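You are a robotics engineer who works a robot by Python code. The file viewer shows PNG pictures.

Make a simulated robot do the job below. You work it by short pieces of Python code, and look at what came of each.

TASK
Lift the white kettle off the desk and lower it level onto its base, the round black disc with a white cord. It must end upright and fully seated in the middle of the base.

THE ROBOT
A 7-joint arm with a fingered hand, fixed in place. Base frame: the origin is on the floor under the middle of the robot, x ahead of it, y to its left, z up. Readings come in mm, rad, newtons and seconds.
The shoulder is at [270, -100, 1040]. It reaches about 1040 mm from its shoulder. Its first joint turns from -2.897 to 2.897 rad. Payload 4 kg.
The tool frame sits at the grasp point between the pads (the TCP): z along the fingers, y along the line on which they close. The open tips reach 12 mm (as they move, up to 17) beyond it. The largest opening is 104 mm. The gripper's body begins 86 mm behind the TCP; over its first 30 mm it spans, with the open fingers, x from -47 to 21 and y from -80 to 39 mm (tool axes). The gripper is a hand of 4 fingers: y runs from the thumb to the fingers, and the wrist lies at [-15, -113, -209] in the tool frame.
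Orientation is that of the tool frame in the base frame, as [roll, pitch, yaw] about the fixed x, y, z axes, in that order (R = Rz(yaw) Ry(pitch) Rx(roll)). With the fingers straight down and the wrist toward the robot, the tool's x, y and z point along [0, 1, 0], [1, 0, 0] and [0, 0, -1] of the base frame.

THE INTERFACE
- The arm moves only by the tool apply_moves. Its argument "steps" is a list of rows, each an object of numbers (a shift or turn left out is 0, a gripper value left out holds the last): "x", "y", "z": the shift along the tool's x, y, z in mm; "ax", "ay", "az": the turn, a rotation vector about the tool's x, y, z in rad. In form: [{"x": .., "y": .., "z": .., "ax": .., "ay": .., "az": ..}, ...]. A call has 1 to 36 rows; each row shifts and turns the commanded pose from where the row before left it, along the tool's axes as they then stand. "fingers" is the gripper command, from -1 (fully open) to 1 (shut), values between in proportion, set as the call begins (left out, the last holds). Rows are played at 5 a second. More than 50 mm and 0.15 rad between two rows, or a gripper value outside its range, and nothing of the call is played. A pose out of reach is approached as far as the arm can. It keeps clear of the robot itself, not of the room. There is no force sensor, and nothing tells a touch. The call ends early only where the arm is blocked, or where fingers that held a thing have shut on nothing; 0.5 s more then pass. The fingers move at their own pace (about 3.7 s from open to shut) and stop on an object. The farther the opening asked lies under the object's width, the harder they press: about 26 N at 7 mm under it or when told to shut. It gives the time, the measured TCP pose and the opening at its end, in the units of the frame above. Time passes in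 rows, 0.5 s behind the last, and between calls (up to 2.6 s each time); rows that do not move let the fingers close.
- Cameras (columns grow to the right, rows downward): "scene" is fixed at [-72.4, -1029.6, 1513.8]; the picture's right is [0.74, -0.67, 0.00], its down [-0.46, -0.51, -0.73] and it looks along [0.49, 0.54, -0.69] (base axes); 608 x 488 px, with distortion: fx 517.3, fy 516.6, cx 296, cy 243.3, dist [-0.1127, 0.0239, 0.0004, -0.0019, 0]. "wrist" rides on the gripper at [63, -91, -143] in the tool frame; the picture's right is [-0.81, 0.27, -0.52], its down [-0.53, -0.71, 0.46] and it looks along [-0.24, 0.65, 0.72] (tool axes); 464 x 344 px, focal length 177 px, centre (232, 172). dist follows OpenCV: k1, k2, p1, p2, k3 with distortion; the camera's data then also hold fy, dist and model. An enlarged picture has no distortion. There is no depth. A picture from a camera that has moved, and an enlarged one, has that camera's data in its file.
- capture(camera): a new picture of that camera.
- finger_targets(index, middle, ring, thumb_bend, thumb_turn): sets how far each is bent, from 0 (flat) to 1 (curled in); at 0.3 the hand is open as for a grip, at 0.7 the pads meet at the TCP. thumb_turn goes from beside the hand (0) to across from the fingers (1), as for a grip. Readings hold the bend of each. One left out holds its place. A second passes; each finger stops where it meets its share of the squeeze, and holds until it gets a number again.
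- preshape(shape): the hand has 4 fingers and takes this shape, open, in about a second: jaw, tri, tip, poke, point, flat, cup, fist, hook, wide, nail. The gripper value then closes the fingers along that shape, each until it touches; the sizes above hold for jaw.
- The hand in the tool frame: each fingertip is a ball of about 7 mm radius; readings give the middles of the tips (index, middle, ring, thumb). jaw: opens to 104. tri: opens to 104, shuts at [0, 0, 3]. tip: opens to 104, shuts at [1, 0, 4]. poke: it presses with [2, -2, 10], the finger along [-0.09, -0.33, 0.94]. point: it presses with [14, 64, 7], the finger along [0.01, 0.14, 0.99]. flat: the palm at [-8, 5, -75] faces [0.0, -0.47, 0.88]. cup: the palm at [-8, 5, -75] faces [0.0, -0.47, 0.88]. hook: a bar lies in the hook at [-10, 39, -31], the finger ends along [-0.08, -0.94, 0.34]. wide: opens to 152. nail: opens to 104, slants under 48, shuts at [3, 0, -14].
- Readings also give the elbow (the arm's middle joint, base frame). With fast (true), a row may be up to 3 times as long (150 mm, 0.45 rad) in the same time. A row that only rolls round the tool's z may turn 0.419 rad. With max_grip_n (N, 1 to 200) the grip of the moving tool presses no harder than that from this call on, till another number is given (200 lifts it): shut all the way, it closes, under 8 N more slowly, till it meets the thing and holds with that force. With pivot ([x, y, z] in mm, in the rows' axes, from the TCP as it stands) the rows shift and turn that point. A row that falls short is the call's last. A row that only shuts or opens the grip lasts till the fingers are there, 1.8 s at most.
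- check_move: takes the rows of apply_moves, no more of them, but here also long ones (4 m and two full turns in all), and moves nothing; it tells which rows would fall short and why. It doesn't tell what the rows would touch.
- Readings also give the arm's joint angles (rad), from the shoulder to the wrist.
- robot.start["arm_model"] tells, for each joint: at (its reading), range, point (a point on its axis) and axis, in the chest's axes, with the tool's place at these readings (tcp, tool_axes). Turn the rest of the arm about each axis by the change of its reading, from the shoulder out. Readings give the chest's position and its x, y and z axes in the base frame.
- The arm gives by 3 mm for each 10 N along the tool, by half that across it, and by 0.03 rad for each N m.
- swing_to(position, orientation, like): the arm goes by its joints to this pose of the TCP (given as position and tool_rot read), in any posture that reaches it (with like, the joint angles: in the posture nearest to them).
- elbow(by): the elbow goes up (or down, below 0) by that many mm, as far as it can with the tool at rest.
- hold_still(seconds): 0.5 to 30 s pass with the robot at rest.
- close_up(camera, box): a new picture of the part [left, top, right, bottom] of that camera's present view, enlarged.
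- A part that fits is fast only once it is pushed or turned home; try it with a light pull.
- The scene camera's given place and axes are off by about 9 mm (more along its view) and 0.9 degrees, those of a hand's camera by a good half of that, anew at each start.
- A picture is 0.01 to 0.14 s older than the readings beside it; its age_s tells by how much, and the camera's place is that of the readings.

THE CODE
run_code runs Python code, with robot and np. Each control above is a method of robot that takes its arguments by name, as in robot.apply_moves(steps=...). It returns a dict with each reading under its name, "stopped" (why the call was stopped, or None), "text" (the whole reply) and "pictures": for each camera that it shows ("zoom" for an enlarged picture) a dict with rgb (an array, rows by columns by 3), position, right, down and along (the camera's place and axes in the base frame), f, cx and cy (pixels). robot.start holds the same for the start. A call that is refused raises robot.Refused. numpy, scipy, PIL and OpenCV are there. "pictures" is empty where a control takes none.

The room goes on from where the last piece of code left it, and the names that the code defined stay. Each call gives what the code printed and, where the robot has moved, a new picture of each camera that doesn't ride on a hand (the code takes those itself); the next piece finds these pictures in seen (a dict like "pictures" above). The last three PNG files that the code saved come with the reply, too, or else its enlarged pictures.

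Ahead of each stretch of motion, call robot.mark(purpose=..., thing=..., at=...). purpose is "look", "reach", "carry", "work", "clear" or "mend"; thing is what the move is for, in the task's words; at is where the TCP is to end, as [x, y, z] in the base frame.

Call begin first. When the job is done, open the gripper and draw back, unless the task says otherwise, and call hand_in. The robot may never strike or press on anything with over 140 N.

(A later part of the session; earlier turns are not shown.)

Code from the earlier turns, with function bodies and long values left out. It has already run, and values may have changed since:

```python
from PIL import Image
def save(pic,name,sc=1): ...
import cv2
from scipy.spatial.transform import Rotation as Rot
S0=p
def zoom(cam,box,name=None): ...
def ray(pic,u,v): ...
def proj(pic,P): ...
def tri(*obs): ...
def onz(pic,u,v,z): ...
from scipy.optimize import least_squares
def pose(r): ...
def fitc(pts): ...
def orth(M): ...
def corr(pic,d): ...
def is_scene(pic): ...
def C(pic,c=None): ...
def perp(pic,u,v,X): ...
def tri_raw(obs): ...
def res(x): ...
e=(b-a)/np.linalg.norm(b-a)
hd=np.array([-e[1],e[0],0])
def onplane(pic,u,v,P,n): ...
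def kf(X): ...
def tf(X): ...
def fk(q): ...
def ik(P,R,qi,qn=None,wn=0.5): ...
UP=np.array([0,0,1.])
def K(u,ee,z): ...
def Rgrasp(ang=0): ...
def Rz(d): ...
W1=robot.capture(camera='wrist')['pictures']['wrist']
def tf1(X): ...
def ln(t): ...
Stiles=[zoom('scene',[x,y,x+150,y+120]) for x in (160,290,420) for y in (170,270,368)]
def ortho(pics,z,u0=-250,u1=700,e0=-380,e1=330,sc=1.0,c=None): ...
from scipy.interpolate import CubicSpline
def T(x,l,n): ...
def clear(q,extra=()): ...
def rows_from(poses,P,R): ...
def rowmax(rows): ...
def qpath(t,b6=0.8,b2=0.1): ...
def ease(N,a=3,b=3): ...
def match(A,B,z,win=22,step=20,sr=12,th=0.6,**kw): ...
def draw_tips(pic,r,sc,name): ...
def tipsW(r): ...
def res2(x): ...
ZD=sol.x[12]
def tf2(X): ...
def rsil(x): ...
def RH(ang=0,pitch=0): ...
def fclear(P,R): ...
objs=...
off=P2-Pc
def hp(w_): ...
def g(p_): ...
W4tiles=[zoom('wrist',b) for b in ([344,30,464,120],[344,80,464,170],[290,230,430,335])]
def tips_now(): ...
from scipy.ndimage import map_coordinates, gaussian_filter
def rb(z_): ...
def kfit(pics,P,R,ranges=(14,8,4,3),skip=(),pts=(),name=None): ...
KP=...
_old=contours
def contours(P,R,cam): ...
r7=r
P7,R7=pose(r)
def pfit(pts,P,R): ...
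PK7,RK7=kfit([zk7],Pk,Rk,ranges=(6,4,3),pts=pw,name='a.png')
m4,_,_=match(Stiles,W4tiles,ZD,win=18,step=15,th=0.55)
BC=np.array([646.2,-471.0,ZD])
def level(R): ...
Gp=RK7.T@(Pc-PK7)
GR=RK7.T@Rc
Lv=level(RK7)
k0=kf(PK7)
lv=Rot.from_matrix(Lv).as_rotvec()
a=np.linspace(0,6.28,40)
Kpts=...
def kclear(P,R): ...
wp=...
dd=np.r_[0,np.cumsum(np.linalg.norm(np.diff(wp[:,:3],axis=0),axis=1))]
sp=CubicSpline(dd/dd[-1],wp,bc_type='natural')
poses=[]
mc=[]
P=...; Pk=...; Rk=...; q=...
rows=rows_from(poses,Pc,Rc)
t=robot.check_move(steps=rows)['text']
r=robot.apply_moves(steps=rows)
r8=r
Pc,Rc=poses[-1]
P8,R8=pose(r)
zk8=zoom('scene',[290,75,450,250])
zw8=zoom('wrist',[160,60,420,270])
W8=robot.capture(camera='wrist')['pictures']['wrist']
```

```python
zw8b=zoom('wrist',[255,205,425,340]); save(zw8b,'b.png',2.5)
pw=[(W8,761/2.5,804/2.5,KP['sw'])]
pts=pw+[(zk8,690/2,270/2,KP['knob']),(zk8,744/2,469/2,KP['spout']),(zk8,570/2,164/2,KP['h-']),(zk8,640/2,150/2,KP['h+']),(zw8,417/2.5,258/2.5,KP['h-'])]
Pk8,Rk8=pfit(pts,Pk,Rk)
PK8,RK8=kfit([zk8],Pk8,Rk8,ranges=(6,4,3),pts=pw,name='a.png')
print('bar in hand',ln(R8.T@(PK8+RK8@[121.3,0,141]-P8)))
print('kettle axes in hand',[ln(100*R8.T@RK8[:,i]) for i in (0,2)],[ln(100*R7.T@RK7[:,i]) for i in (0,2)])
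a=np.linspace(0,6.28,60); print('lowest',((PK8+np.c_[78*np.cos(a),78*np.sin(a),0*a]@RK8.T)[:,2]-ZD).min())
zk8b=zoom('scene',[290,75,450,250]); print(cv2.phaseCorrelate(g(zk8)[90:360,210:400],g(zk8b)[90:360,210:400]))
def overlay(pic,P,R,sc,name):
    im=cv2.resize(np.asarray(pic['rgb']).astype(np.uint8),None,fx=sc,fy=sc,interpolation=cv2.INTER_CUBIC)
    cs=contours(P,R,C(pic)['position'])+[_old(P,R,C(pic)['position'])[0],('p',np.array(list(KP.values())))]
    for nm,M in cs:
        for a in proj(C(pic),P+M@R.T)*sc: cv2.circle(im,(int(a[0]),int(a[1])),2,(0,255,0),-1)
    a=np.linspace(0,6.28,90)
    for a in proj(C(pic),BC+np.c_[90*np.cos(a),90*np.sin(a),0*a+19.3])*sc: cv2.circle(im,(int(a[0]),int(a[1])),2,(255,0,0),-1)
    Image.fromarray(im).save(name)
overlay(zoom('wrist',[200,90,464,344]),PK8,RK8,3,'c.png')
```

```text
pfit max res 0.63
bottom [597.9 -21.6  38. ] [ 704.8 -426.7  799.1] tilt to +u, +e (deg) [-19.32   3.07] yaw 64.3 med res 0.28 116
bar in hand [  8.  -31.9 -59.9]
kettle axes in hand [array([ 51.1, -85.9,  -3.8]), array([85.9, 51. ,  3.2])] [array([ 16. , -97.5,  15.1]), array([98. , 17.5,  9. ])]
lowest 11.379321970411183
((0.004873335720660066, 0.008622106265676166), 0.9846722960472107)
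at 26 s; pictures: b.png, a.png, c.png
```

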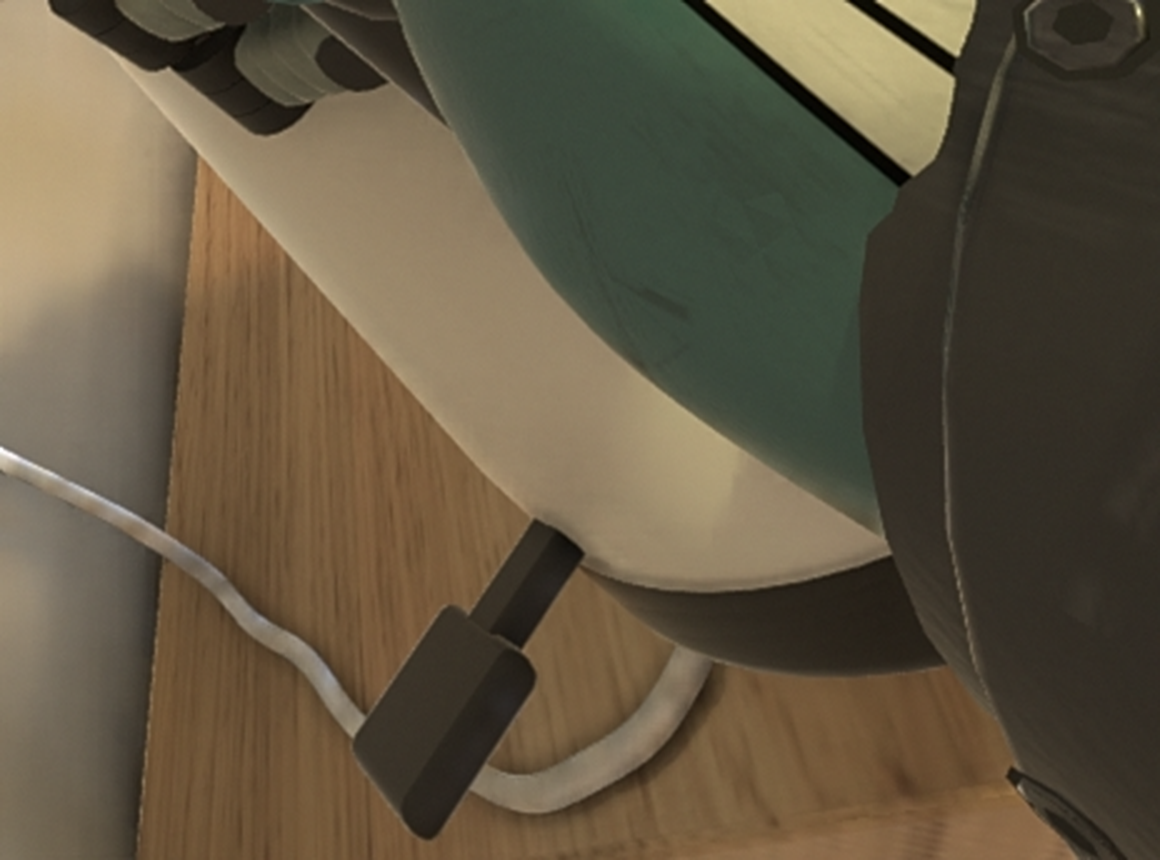

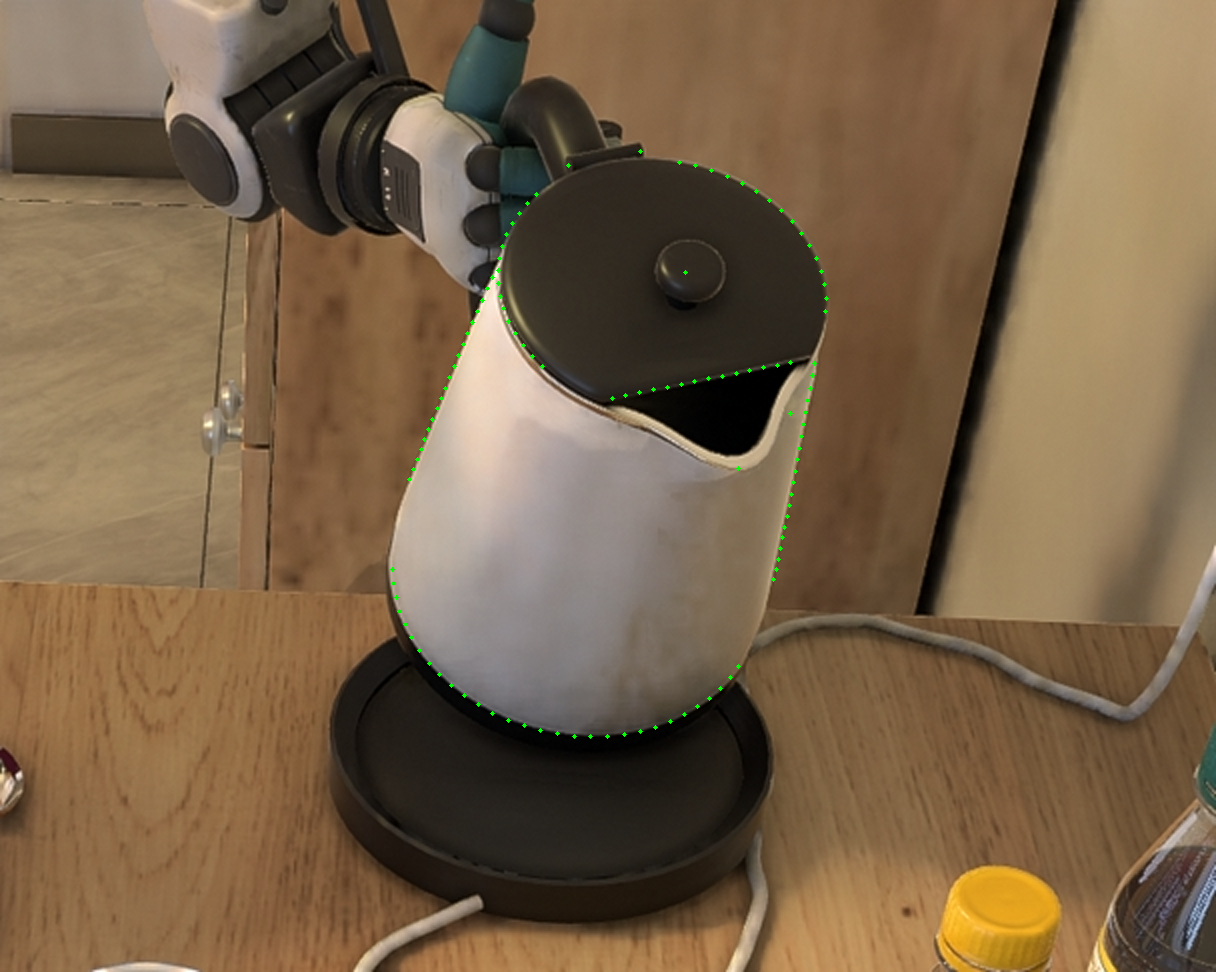

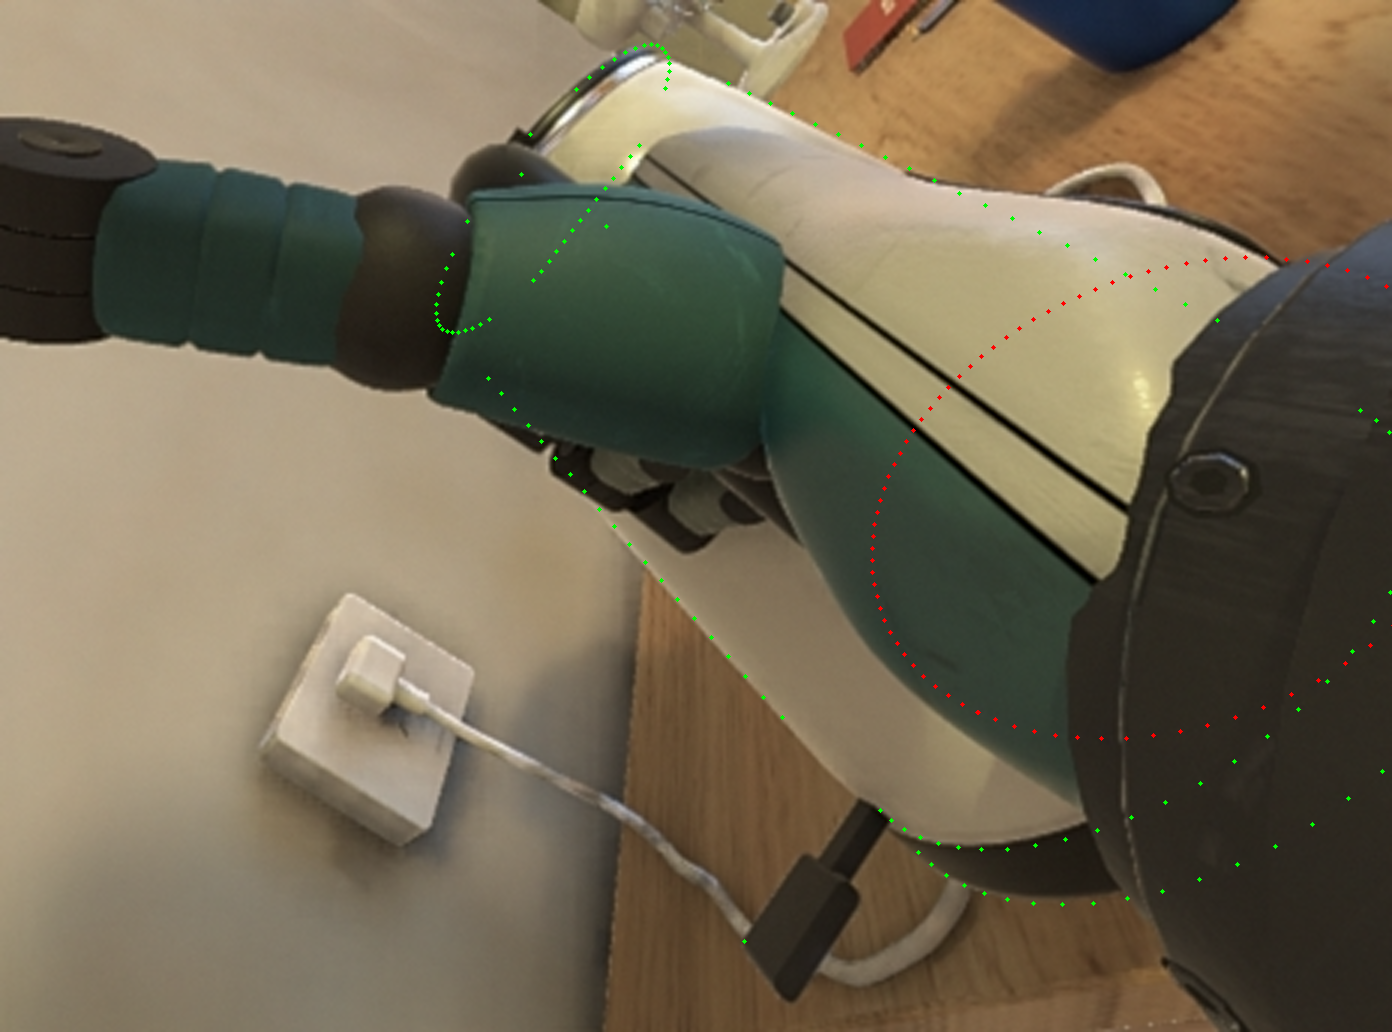

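```python
St2=[zoom('scene',[x,y,x+150,y+120]) for x in (160,290,420) for y in (170,270,368)]
oA,_,_=ortho(Stiles,ZD); oB,_,_=ortho(St2,ZD)
Image.fromarray(np.hstack([oB,np.clip(128+2*(oB.astype(int)-oA),0,255).astype(np.uint8)])).save('o.png')
zb8=zoom('scene',[305,165,425,261]); im=np.clip(255*(np.asarray(zb8['rgb'])/255.)**0.6,0,255).astype(np.uint8); save({'rgb':im},'a.png',2)
zh8=zoom('scene',[305,60,405,140]); im=np.clip(255*(np.asarray(zh8['rgb'])/255.)**0.7,0,255).astype(np.uint8); save({'rgb':im},'b.png',2)
def Rhand(yaw,pitch,roll=0):
    R=Rz(yaw)@RH(0,-pitch); return Rot.from_rotvec(R@T(0,1,0)*np.radians(roll)).as_matrix()@R
piv=T(10,-11,-60)
for yaw in (0,15,30):
    for pitch in (30,40,45):
        R=Rhand(yaw,pitch); P=BC+Rz(yaw)@(hd*103)+UP*164-R@piv
        for j3 in (0,-0.4,-0.8):
            qi=np.array(r8['joint angles']); qi[2]=j3; qi[0]+=j3*0.8
            q,er=ik(P,R,qi); pts=fk(q)[2]; print(yaw,pitch,q.round(2),round(er,1),pts[3].round(),kf(pts[5]))
```

```text
0 30 [ 0.19  1.17 -0.11  1.76 -1.59  1.95 -2.05] 0.0 [ 668. -180. 1167.] [ 778.1 -102.5   48.5]
0 30 [ 0.02  1.21 -0.32  1.76 -1.46  1.77 -2.06] 0.0 [ 679. -121. 1154.] [ 778.1 -102.5   48.5]
0 30 [-0.13  1.27 -0.51  1.76 -1.34  1.6  -2.08] 0.0 [ 684.  -68. 1132.] [ 778.1 -102.5   48.5]
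0 40 [ 0.15  1.23 -0.19  1.75 -1.63  2.01 -2.1 ] 0.0 [ 676. -171. 1144.] [ 755.8 -102.5   24.2]
0 40 [ 0.01  1.27 -0.38  1.75 -1.51  1.85 -2.1 ] 0.0 [ 685. -118. 1129.] [ 755.8 -102.5   24.2]
0 40 [-0.13  1.34 -0.55  1.75 -1.39  1.68 -2.12] 0.0 [ 689.  -67. 1104.] [ 755.8 -102.5   24.2]
0 45 [ 0.11  1.27 -0.27  1.75 -1.62  2.01 -2.12] 0.0 [ 681. -158. 1130.] [ 743.1 -102.5   13.6]
0 45 [ 0.    1.3  -0.41  1.75 -1.53  1.88 -2.12] 0.0 [ 688. -117. 1116.] [ 743.1 -102.5   13.6]
0 45 [-0.13  1.37 -0.58  1.75 -1.42  1.72 -2.13] 0.0 [ 691.  -68. 1090.] [ 743.1 -102.5   13.6]
15 30 [ 0.14  1.14 -0.13  1.96 -1.74  1.91 -1.83] 0.0 [ 666. -161. 1181.] [ 751.1 -165.5   48.5]
15 30 [-0.05  1.18 -0.35  1.96 -1.62  1.72 -1.81] 0.0 [ 676.  -94. 1165.] [ 751.1 -165.5   48.5]
15 30 [-0.21  1.25 -0.54  1.96 -1.52  1.53 -1.81] 0.0 [ 678.  -34. 1139.] [ 751.1 -165.5   48.5]
15 40 [ 0.12  1.2  -0.21  1.94 -1.76  2.   -1.87] 0.0 [ 675. -158. 1154.] [ 729.5 -159.7   24.2]
15 40 [-0.06  1.26 -0.41  1.94 -1.64  1.81 -1.84] 0.0 [ 684.  -93. 1135.] [ 729.5 -159.7   24.2]
15 40 [-0.21  1.33 -0.58  1.94 -1.53  1.63 -1.84] 0.0 [ 685.  -36. 1106.] [ 729.5 -159.7   24.2]
15 45 [ 0.07  1.25 -0.29  1.93 -1.75  2.01 -1.88] 0.0 [ 681. -143. 1138.] [ 717.3 -156.5   13.6]
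15 45 [-0.06  1.29 -0.43  1.93 -1.65  1.86 -1.86] 0.0 [ 687.  -93. 1120.] [ 717.3 -156.5   13.6]
15 45 [-0.2   1.37 -0.6   1.93 -1.54  1.68 -1.85] 0.0 [ 687.  -38. 1090.] [ 717.3 -156.5   13.6]
30 30 [ 0.12  1.13 -0.17  2.15 -1.91  1.95 -1.61] 0.0 [ 666. -154. 1183.] [ 708.7 -219.4   48.5]
30 30 [-0.08  1.18 -0.38  2.15 -1.81  1.75 -1.55] 0.0 [ 676.  -82. 1165.] [ 708.7 -219.4   48.5]
30 30 [-0.25  1.27 -0.55  2.15 -1.72  1.55 -1.51] 0.0 [ 676.  -17. 1134.] [ 708.7 -219.4   48.5]
30 40 [ 0.06  1.22 -0.28  2.11 -1.88  2.01 -1.61] 0.0 [ 679. -136. 1149.] [ 689.3 -208.3   24.2]
30 40 [-0.09  1.27 -0.43  2.11 -1.79  1.85 -1.57] 0.0 [ 685.  -82. 1130.] [ 689.3 -208.3   24.2]
30 40 [-0.24  1.36 -0.59  2.11 -1.7   1.66 -1.53] 0.0 [ 684.  -20. 1097.] [ 689.3 -208.3   24.2]
30 45 [ 0.01  1.27 -0.37  2.09 -1.85  2.01 -1.61] 0.0 [ 685. -119. 1129.] [ 678.4 -202.    13.6]
30 45 [-0.08  1.31 -0.46  2.09 -1.78  1.9  -1.58] 0.0 [ 688.  -83. 1114.] [ 678.4 -201.9   13.6]
30 45 [-0.24  1.4  -0.62  2.09 -1.69  1.71 -1.55] 0.0 [ 686.  -24. 1079.] [ 678.4 -201.9   13.6]
at 26 s; pictures: o.png, a.png, b.png
```

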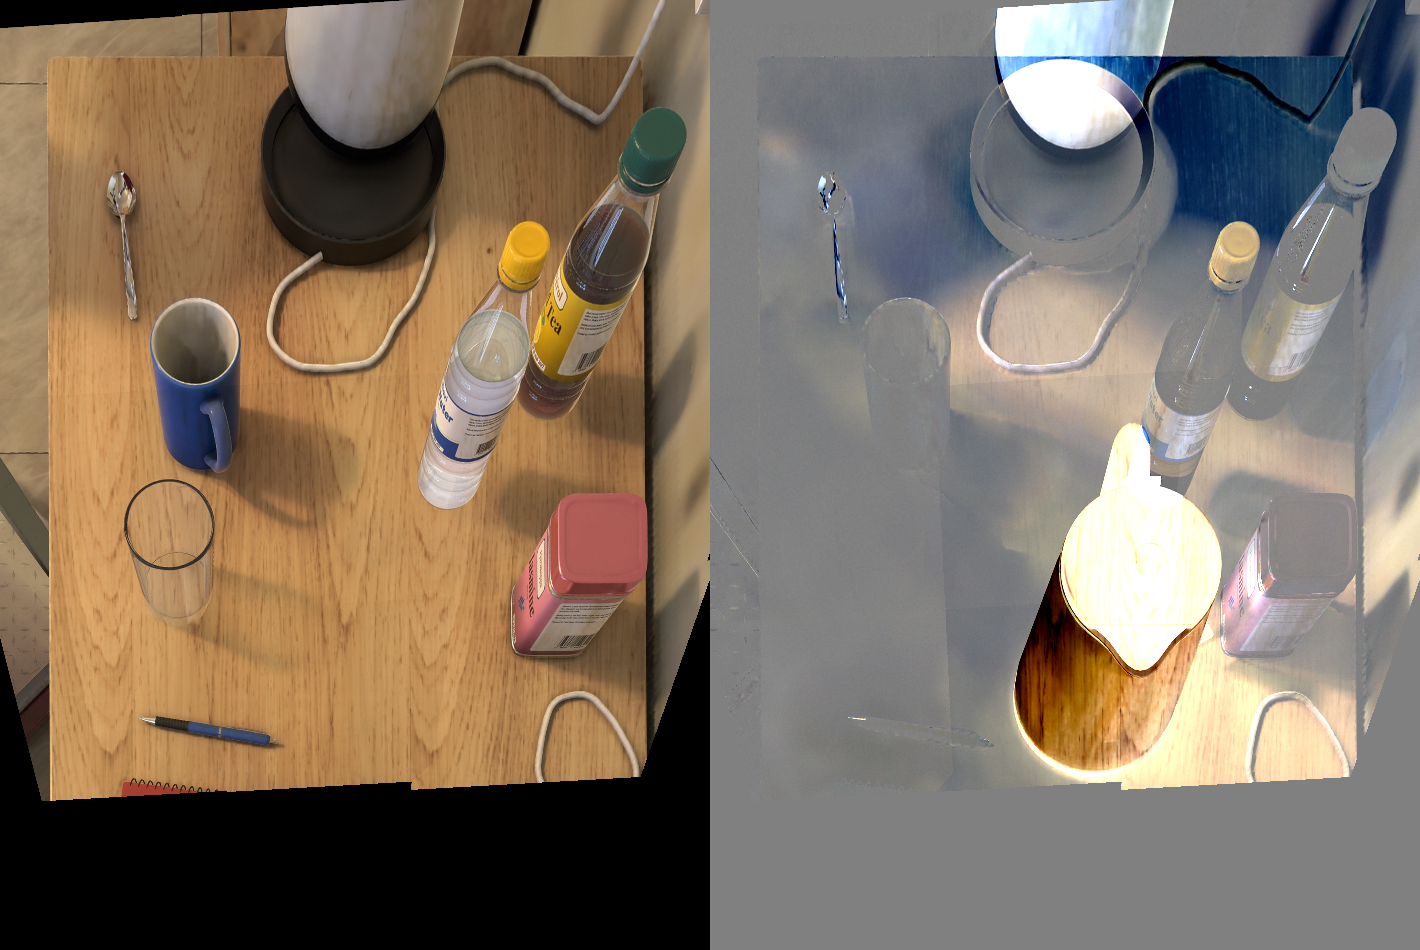

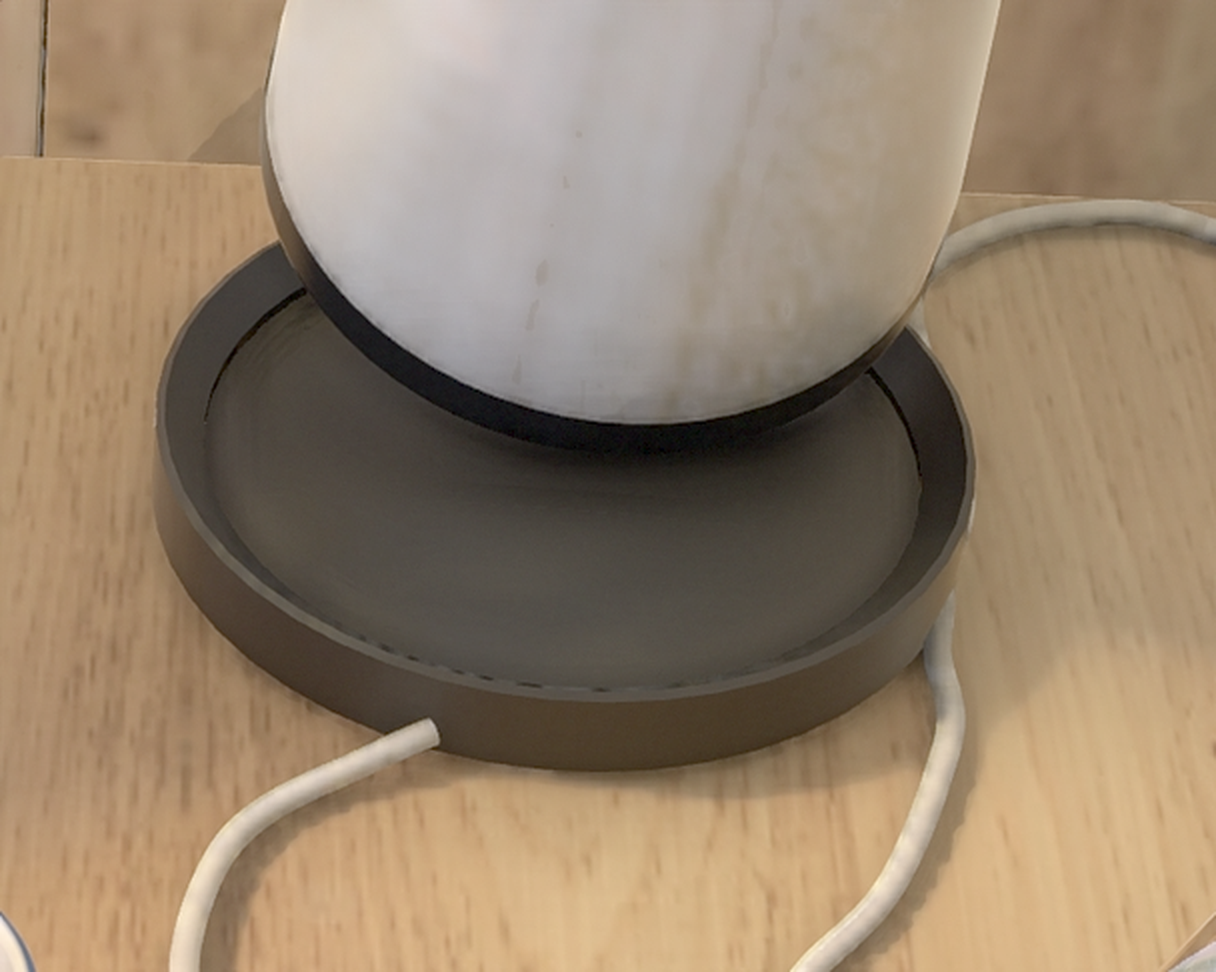

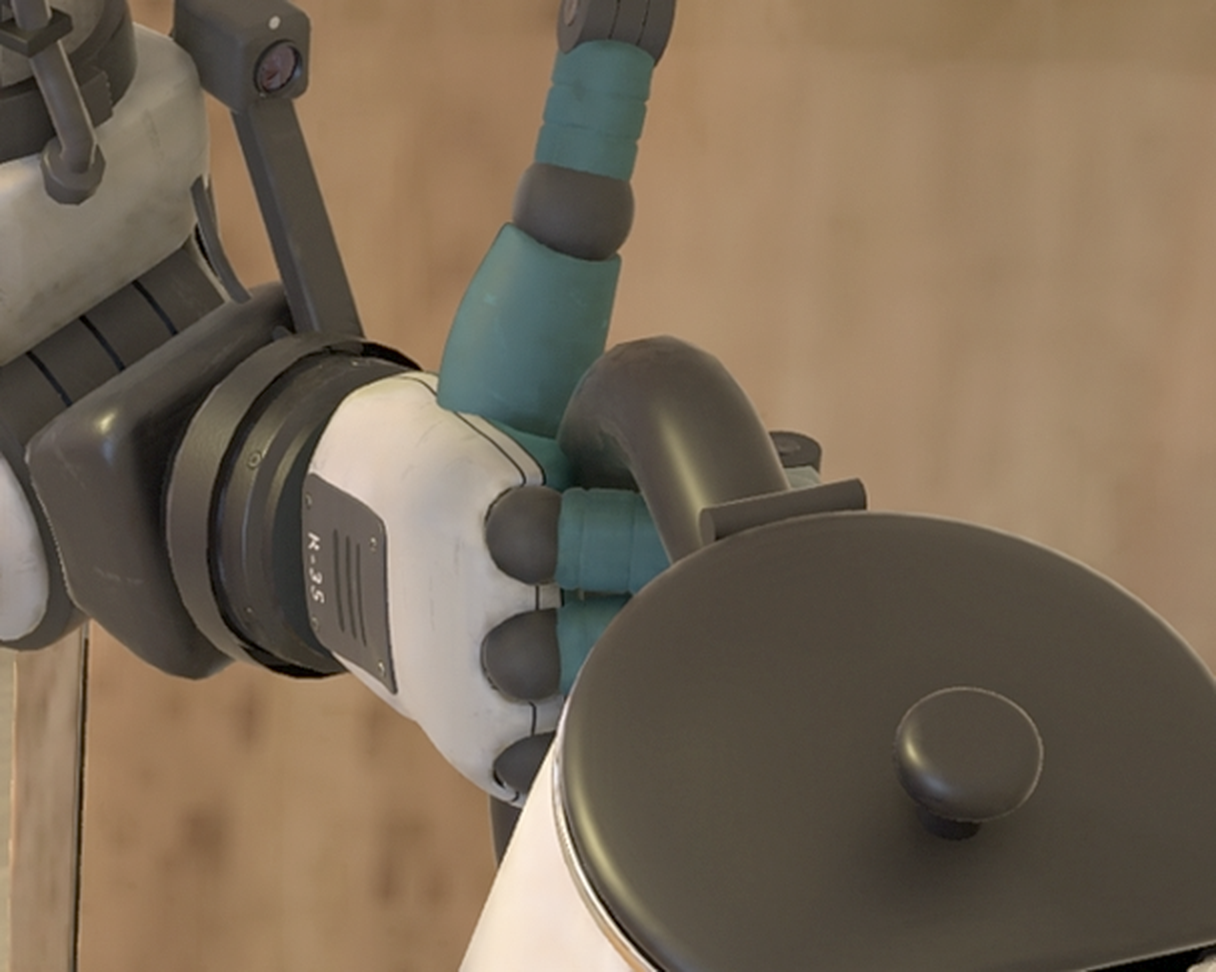

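```python
kp=np.array([103,0,153.])
pv=PK8+RK8@kp; lv=Rot.from_matrix(level(RK8)).as_rotvec(); print(np.degrees(np.linalg.norm(lv)),kf(pv),ln(R8.T@(pv-P8)))
Rk=Rot.from_rotvec(lv).as_matrix()@RK8
pv2=BC+UP*56+Rk@kp; print(kf(pv2))
lv2=lv/np.linalg.norm(lv)*np.radians(22)
poses=[]
for f in ease(12,3,3):
    D=Rot.from_rotvec(lv2*f).as_matrix(); poses.append((pv+(pv2-pv)*f*f+D@(Pc-pv),D@Rc))
rows=rows_from(poses,Pc,Rc); t=robot.check_move(steps=rows)['text']; print(rowmax(rows),t)
q,er=ik(poses[-1][0]+off,poses[-1][1],np.array(r8['joint angles'])); print(q,er,kf(fk(q)[2][5]))
assert t.startswith('every row')
robot.mark(purpose='mend',thing='white kettle',at=[float(x) for x in (poses[-1][0]+off).round()])
r=robot.apply_moves(steps=rows); print(r['text']); r9=r; Pc,Rc=poses[-1]
print([ln(t) for t in r['fingertips']]); P9,R9=pose(r); print(P9-Pc-off,Rot.from_matrix(R9@Rc.T).as_rotvec())
zk9=zoom('scene',[290,75,450,250]); save(zk9,'a.png',2)
zw9=zoom('wrist',[200,90,464,344]); save(zw9,'b.png',3)
```

```text
19.965131552190133 [637.8 -45.8 216.5] [  9.  -10.1 -58.8]
[622.5 -64.8 209. ]
(np.float64(4.425155288550102), np.float64(0.042663603937639225)) every row is in reach
fingertips at the last pose, as now bent (base frame): [[715.0, -369.0, 960.0], [709.0, -378.0, 939.0], [704.0, -380.0, 925.0], [764.0, -294.0, 1010.0]]
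[ 0.119  1.054 -0.17   2.035 -1.77   1.935 -1.822] 0.0002406309871004181 [ 743.  -169.8   84.5]
t: 28.7
position: [738.1, -420.4, 970.2]
tool_rot: [1.005, -1.008, 1.137]
opening: 88.6
shape: fingers
bend: [0.98, 1.0, 1.0, 0.04, 0.13]
fingertips: [[10.6, -7.2, -55.1], [-10.3, -6.9, -56.7], [-25.2, -9.0, -63.3], [101.7, -53.9, -71.0]]
joint angles: [-0.11, 1.11, -0.431, 2.046, -1.641, 1.709, -1.782]
elbow: [665.7, -71.9, 1195.4]
joints allow a turn about the tool's z of: [2.269, -2.618]
chest position: [271.3, -0.6, 1038.0]
chest axes: [[1.0, -0.0001, -0.0021], [0.0001, 1.0, 0.0011], [0.0021, -0.0011, 1.0]]
[array([ 10.6, -32.3, -45.2]), array([-10.3, -32.8, -46.8]), array([-25.2, -37.8, -51.6]), array([101.7, -81. , -37.2])]
[-0.206  0.123  1.572] [-0.003 -0.    -0.002]
at 29 s; pictures: scene, a.png, b.png
```

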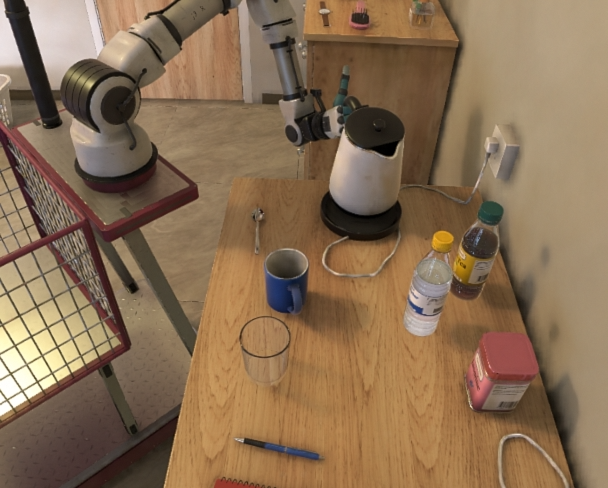

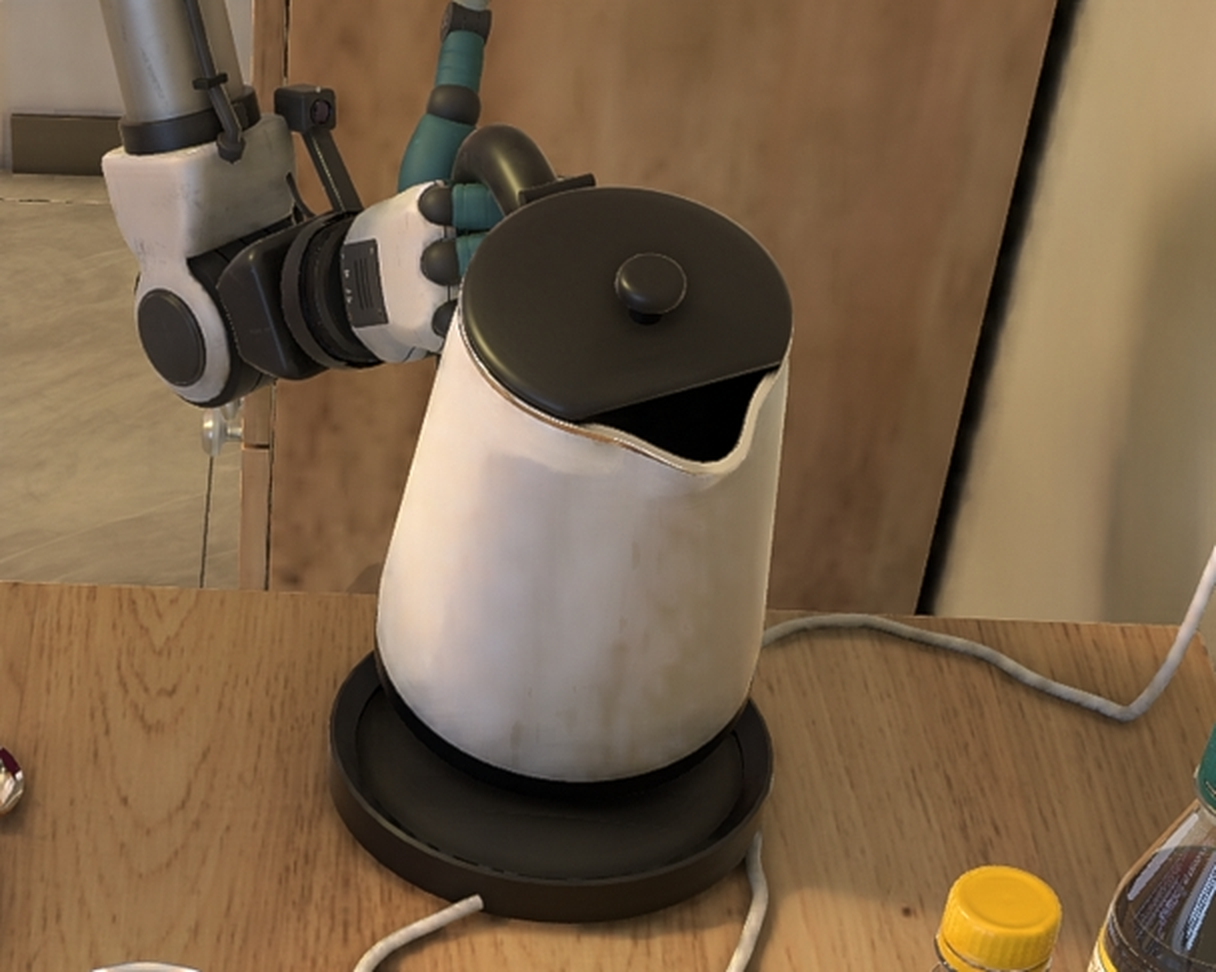

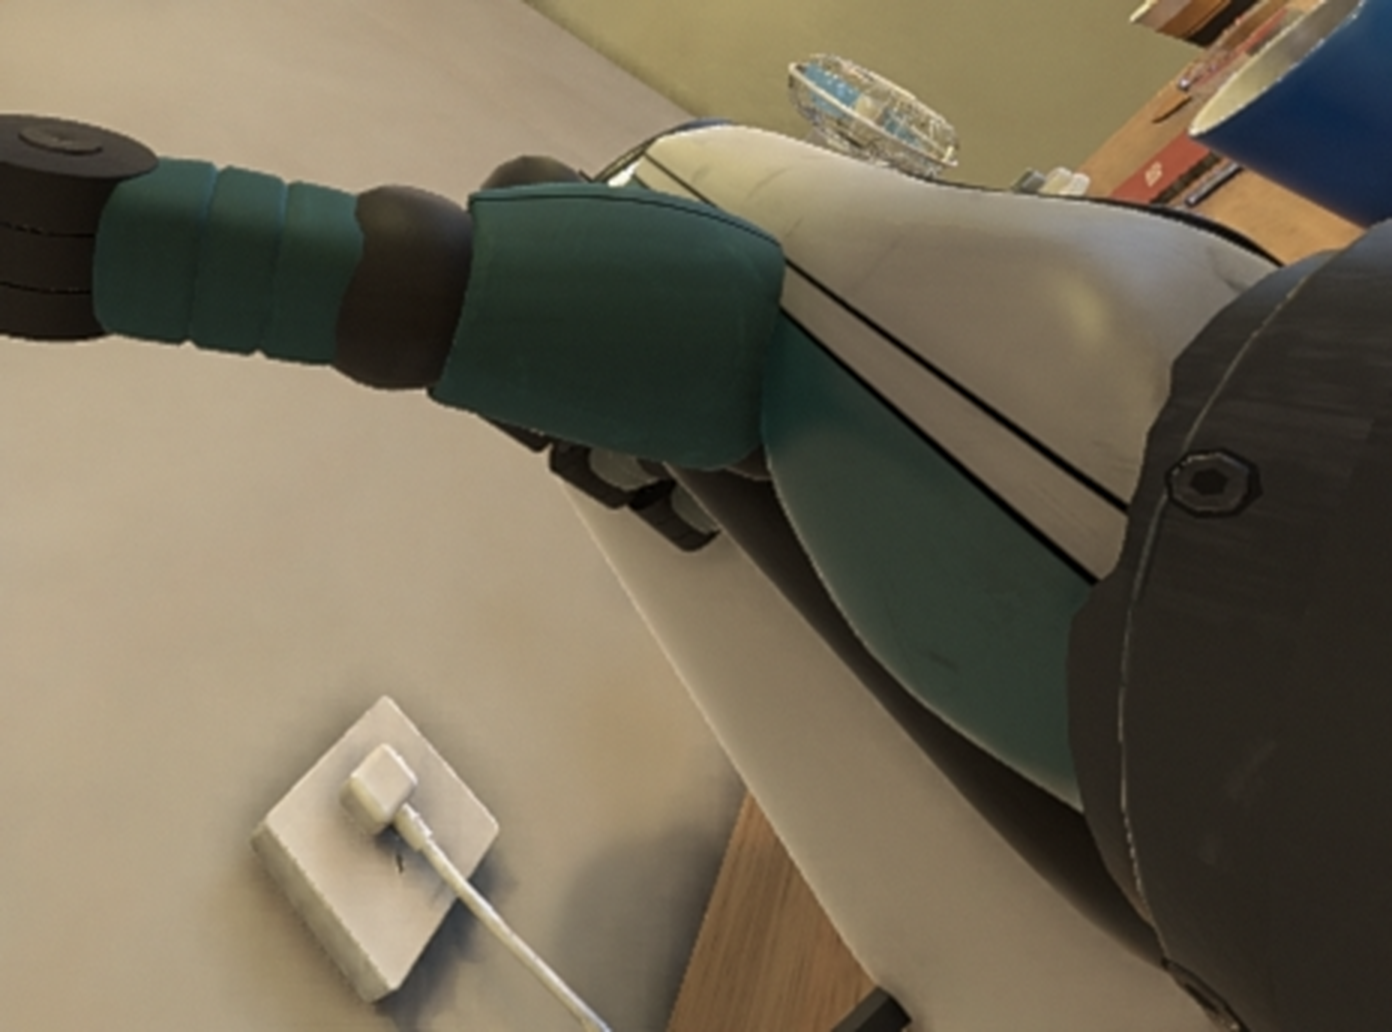

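```python
def kfit2(pics,P,R,extra,ranges=(8,5,3),skip=(),name=None):
    for sr in ranges:
        obs=[]
        for pic in pics:
            pc=C(pic); im=np.sqrt(np.asarray(pic['rgb']).astype(float)); im=np.stack([gaussian_filter(im[...,k],0.7) for k in range(3)],-1)
            for nm,M in contours(P,R,pc['position']):
                if nm in skip: continue
                uv=proj(pc,P+M@R.T); t=np.gradient(uv,axis=0); t/=np.linalg.norm(t,axis=1)[:,None]; nn=np.c_[-t[:,1],t[:,0]]
                for m,a,b,tt_ in zip(M,uv,nn,t):
                    if not(sr<a[0]<im.shape[1]-sr and sr<a[1]<im.shape[0]-sr): continue
                    ss=np.arange(-sr,sr+.01,.25); pr=0
                    for k_ in (-2,0,2):
                        xy=a+np.outer(ss,b)+k_*tt_-.5; pr=pr+np.stack([map_coordinates(im[...,k],[xy[:,1],xy[:,0]],order=1) for k in range(3)],-1)/3
                    if nm=='front': gq=-np.gradient(np.gradient(gaussian_filter(pr.sum(1),3)))*10
                    else: gq=np.linalg.norm(np.gradient(gaussian_filter(pr,(2,0)),axis=0),axis=1)
                    i=np.argmax(gq*np.exp(-.5*(ss/sr)**2))
                    if gq[i]>0.04: obs.append((pc,m,a+ss[i]*b,b))
        def f(x):
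            R_=Rot.from_rotvec(x[3:]/150).as_matrix()@R; P_=P+x[:3]
            return np.r_[[(proj(pc,P_+R_@m)[0]-a)@b for pc,m,a,b in obs],extra(P_,R_),x*0.01]
        so=least_squares(f,np.zeros(6),loss='soft_l1',f_scale=1.0)
        P=P+so.x[:3]; R=Rot.from_rotvec(so.x[3:]/150).as_matrix()@R
    if name: overlay(pics[0],P,R,2,name)
    print('bottom rel base',(kf(P)-kf(BC)).round(1),'tilt to +u, +e (deg)',np.degrees([R[:,2]@hd,R[:,2]@e]).round(2),'yaw',round(np.degrees(np.arctan2(R[1,0],R[0,0])),1),'med res',round(np.median(abs(so.fun)),2),len(obs),np.round(extra(P,R),1))
    return P,R
def silres(P,R,pts):
    out=[]
    for a,u,v in pts:
        o,d=ray(C(a),u,v); o=R.T@(o-P); d=R.T@d; X=o+np.outer(np.arange(80,450,1.),d); X=X[(X[:,2]>0)&(X[:,2]<200)]
        out.append(np.min(np.hypot(X[:,0],X[:,1])-rb(X[:,2])))
    return np.array(out)
zk9b=zoom('scene',[300,100,435,222])
pts=[(zk9,650/2,284/2,KP['knob']),(zk9,712/2,474/2,KP['spout']),(zk9,523/2,199/2,KP['h-']),(zk9,593/2,181/2,KP['h+'])]
sw9=[(zw9,u/3,v/3) for u,v in [(565,492),(650,640),(745,790),(830,920)]]
pvh=T(9,-10,-59)
def ex(P,R,w=0.5): return np.r_[w*(P+R@kp-P9-R9@pvh),2*silres(P,R,sw9),np.concatenate([proj(C(p_),P+R@np.array(m))[0]-[u,v] for p_,u,v,m in pts])*0.5]
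Rk=Rot.from_rotvec(lv*0.5).as_matrix()@RK8; Pk=P9+R9@pvh-Rk@kp
so=least_squares(lambda x:ex(Pk+x[:3],Rot.from_rotvec(x[3:]/150).as_matrix()@Rk,2),np.zeros(6)); Pk=Pk+so.x[:3]; Rk=Rot.from_rotvec(so.x[3:]/150).as_matrix()@Rk
PK9,RK9=kfit2([zk9b],Pk,Rk,ex,ranges=(14,8,5,3),name='a.png')
print('pivot in hand',ln(R9.T@(PK9+RK9@kp-P9)),'axes',[ln(100*R9.T@RK9[:,i]) for i in (0,2)])
a=np.linspace(0,6.28,60); print('lowest',((PK9+np.c_[78*np.cos(a),78*np.sin(a),0*a]@RK9.T)[:,2]-ZD).min())
for nm,t in [('ring prox',T(-29,-12,-58)),('ring PIP',T(-28,-10,-38)),('mid PIP',T(-10,-3,-37)),('palm corner',T(-40,-15,-85))]:
    X=RK9.T@(P9+R9@t-PK9); print(nm,X.round(1),(np.hypot(X[0],X[1])-rb(X[2])-8.5).round(1))
overlay(zw9,PK9,RK9,3,'b.png')
```

```text
bottom rel base [44.5  6.  31. ] tilt to +u, +e (deg) [-14.62   0.24] yaw 67.4 med res 0.5 116 [ 0.4  0.5 -2.8  0.2  1.7 -0.1 -1.8 -0.6  0.6  1.8 -0.  -0.4  0.3 -0.2  0.3]
pivot in hand [  5.  -14.  -59.1] axes [array([ 71.9, -68.9,  -9. ]), array([68.9, 72.4, -3. ])]
lowest 11.07041294492467
ring prox [ 77.1   1.9 131. ] 1.6
ring PIP [ 74.6 -18.  132.5] 1.5
mid PIP [ 82.7 -20.3 150. ] 12.1
palm corner [ 73.6  29.6 122.1] 2.8
at 29 s; pictures: a.png, b.png
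```

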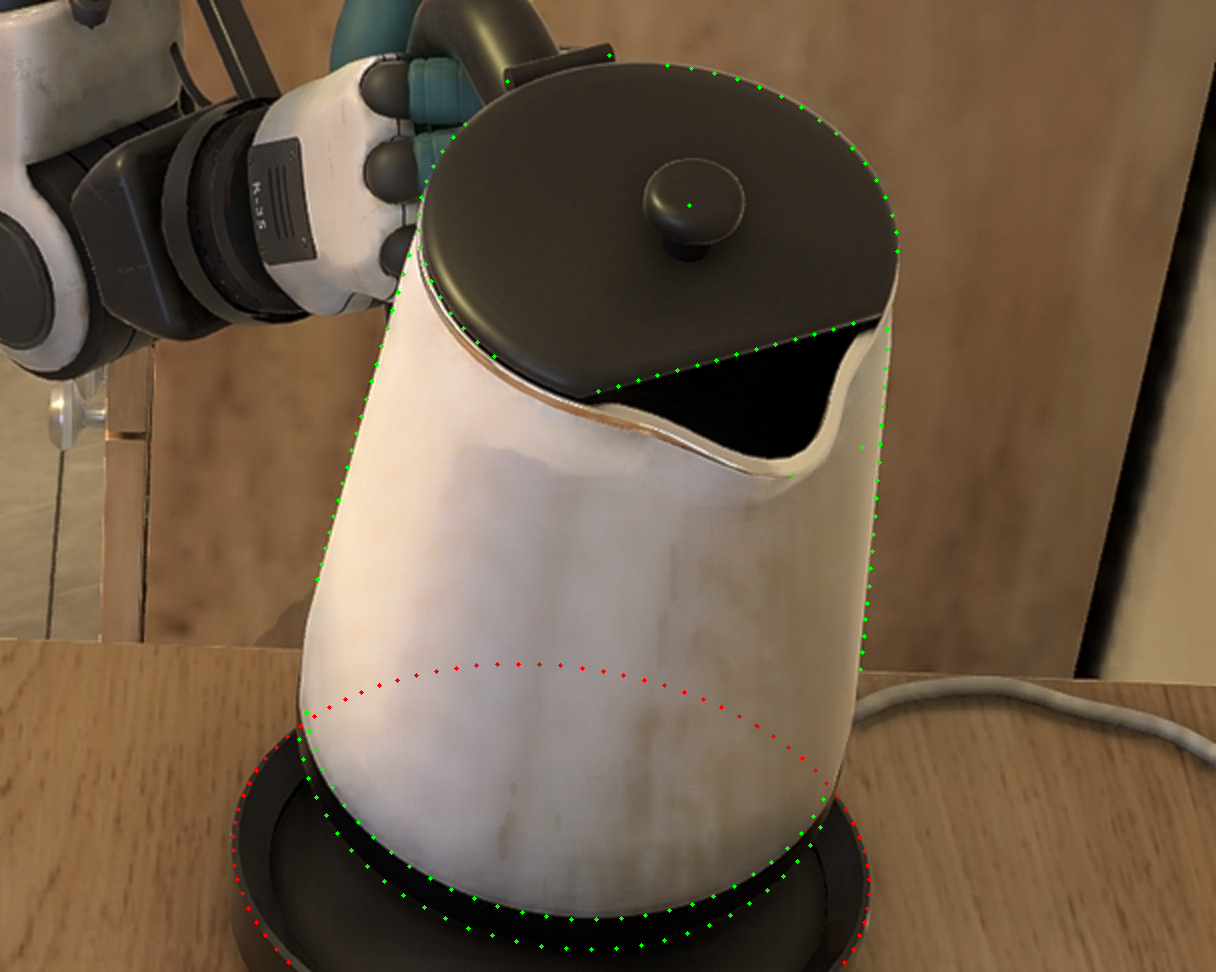

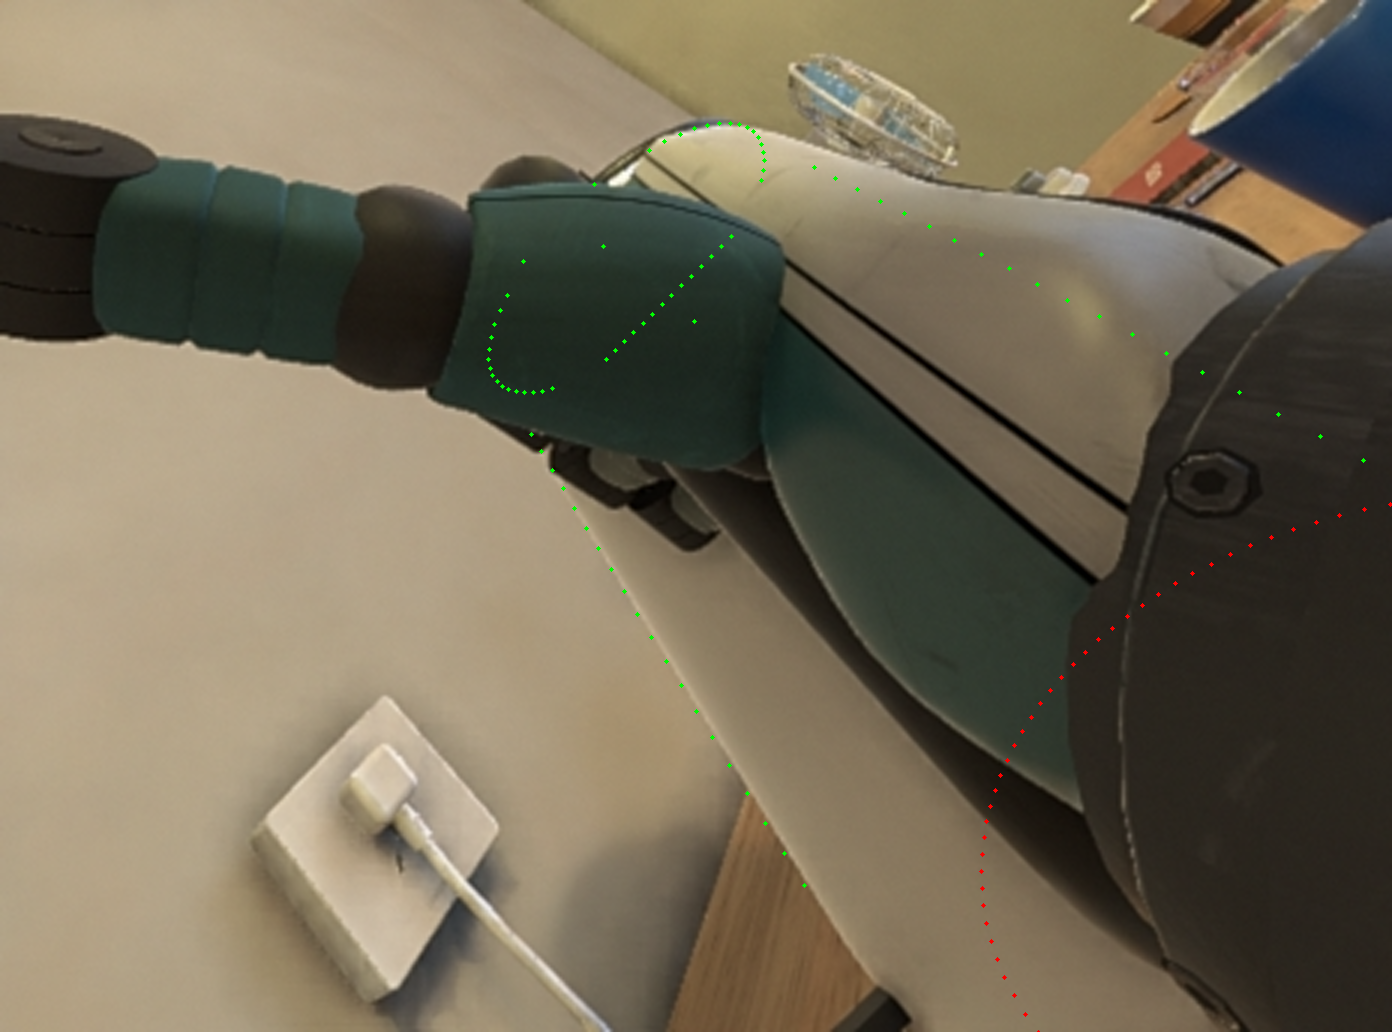

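```python
pv=PK9+RK9@kp; lv=Rot.from_matrix(level(RK9)).as_rotvec(); dy=-15
Rk=Rz(dy)@Rot.from_rotvec(lv).as_matrix()@RK9
pv2=BC+UP*62+Rk@kp; print(kf(pv),kf(pv2))
lv2=lv/np.linalg.norm(lv)*np.radians(17)
poses=[]
for f in ease(13,3,3):
    D=Rz(dy*f*f)@Rot.from_rotvec(lv2*f).as_matrix(); dp=(pv2-pv)*np.array([f*f,f*f,f]); poses.append((pv+dp+D@(Pc-pv),D@Rc))
rows=rows_from(poses,Pc,Rc); t=robot.check_move(steps=rows)['text']; print(rowmax(rows),t)
q,er=ik(poses[-1][0]+off,poses[-1][1],np.array(r9['joint angles'])); print(q,er,kf(fk(q)[2][5]),kf(fk(q)[2][6]))
assert t.startswith('every row')
robot.mark(purpose='mend',thing='white kettle',at=[float(x) for x in (poses[-1][0]+off).round()])
r=robot.apply_moves(steps=rows); print(r['text']); r10=r; Pc,Rc=poses[-1]
print([ln(t) for t in r['fingertips']]); P10,R10=pose(r); print(P10-Pc-off,Rot.from_matrix(R10@Rc.T).as_rotvec())
zk10=zoom('scene',[290,90,440,245]); save(zk10,'a.png',2)
zw10=zoom('wrist',[200,90,464,344]); save(zw10,'b.png',3)
```

```text
[622.9 -63.2 203.4] [627.3 -43.9 215. ]
(np.float64(3.542237641435302), np.float64(0.051330419390020664)) every row is in reach
fingertips at the last pose, as now bent (base frame): [[730.0, -388.0, 965.0], [718.0, -397.0, 950.0], [708.0, -400.0, 937.0], [805.0, -321.0, 988.0]]
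[-0.083  1.202 -0.501  1.912 -1.587  1.826 -2.138] 0.000520775137929237 [ 730.9 -125.7   65.7] [689.7 -92.9 111.8]
t: 31.8
position: [742.7, -440.3, 977.6]
tool_rot: [1.127, -0.735, 0.777]
opening: 89.6
shape: fingers
bend: [0.97, 1.0, 1.0, 0.04, 0.13]
fingertips: [[11.0, -5.3, -53.9], [-10.3, -6.9, -56.7], [-24.4, -10.3, -63.6], [101.7, -53.9, -71.0]]
joint angles: [-0.173, 1.251, -0.611, 1.915, -1.508, 1.717, -2.129]
elbow: [682.1, -53.0, 1143.2]
joints allow a turn about the tool's z of: [2.967, -2.094]
chest position: [271.4, -0.7, 1038.0]
chest axes: [[1.0, 0.0, -0.0022], [0.0, 1.0, 0.0012], [0.0022, -0.0012, 1.0]]
[array([ 11. , -30.1, -45. ]), array([-10.3, -32.8, -46.8]), array([-24.4, -39. , -51.2]), array([101.7, -81. , -37.2])]
[-0.25   1.208 -1.845] [ 0.001 -0.013 -0.005]
at 32 s; pictures: scene, a.png, b.png
```

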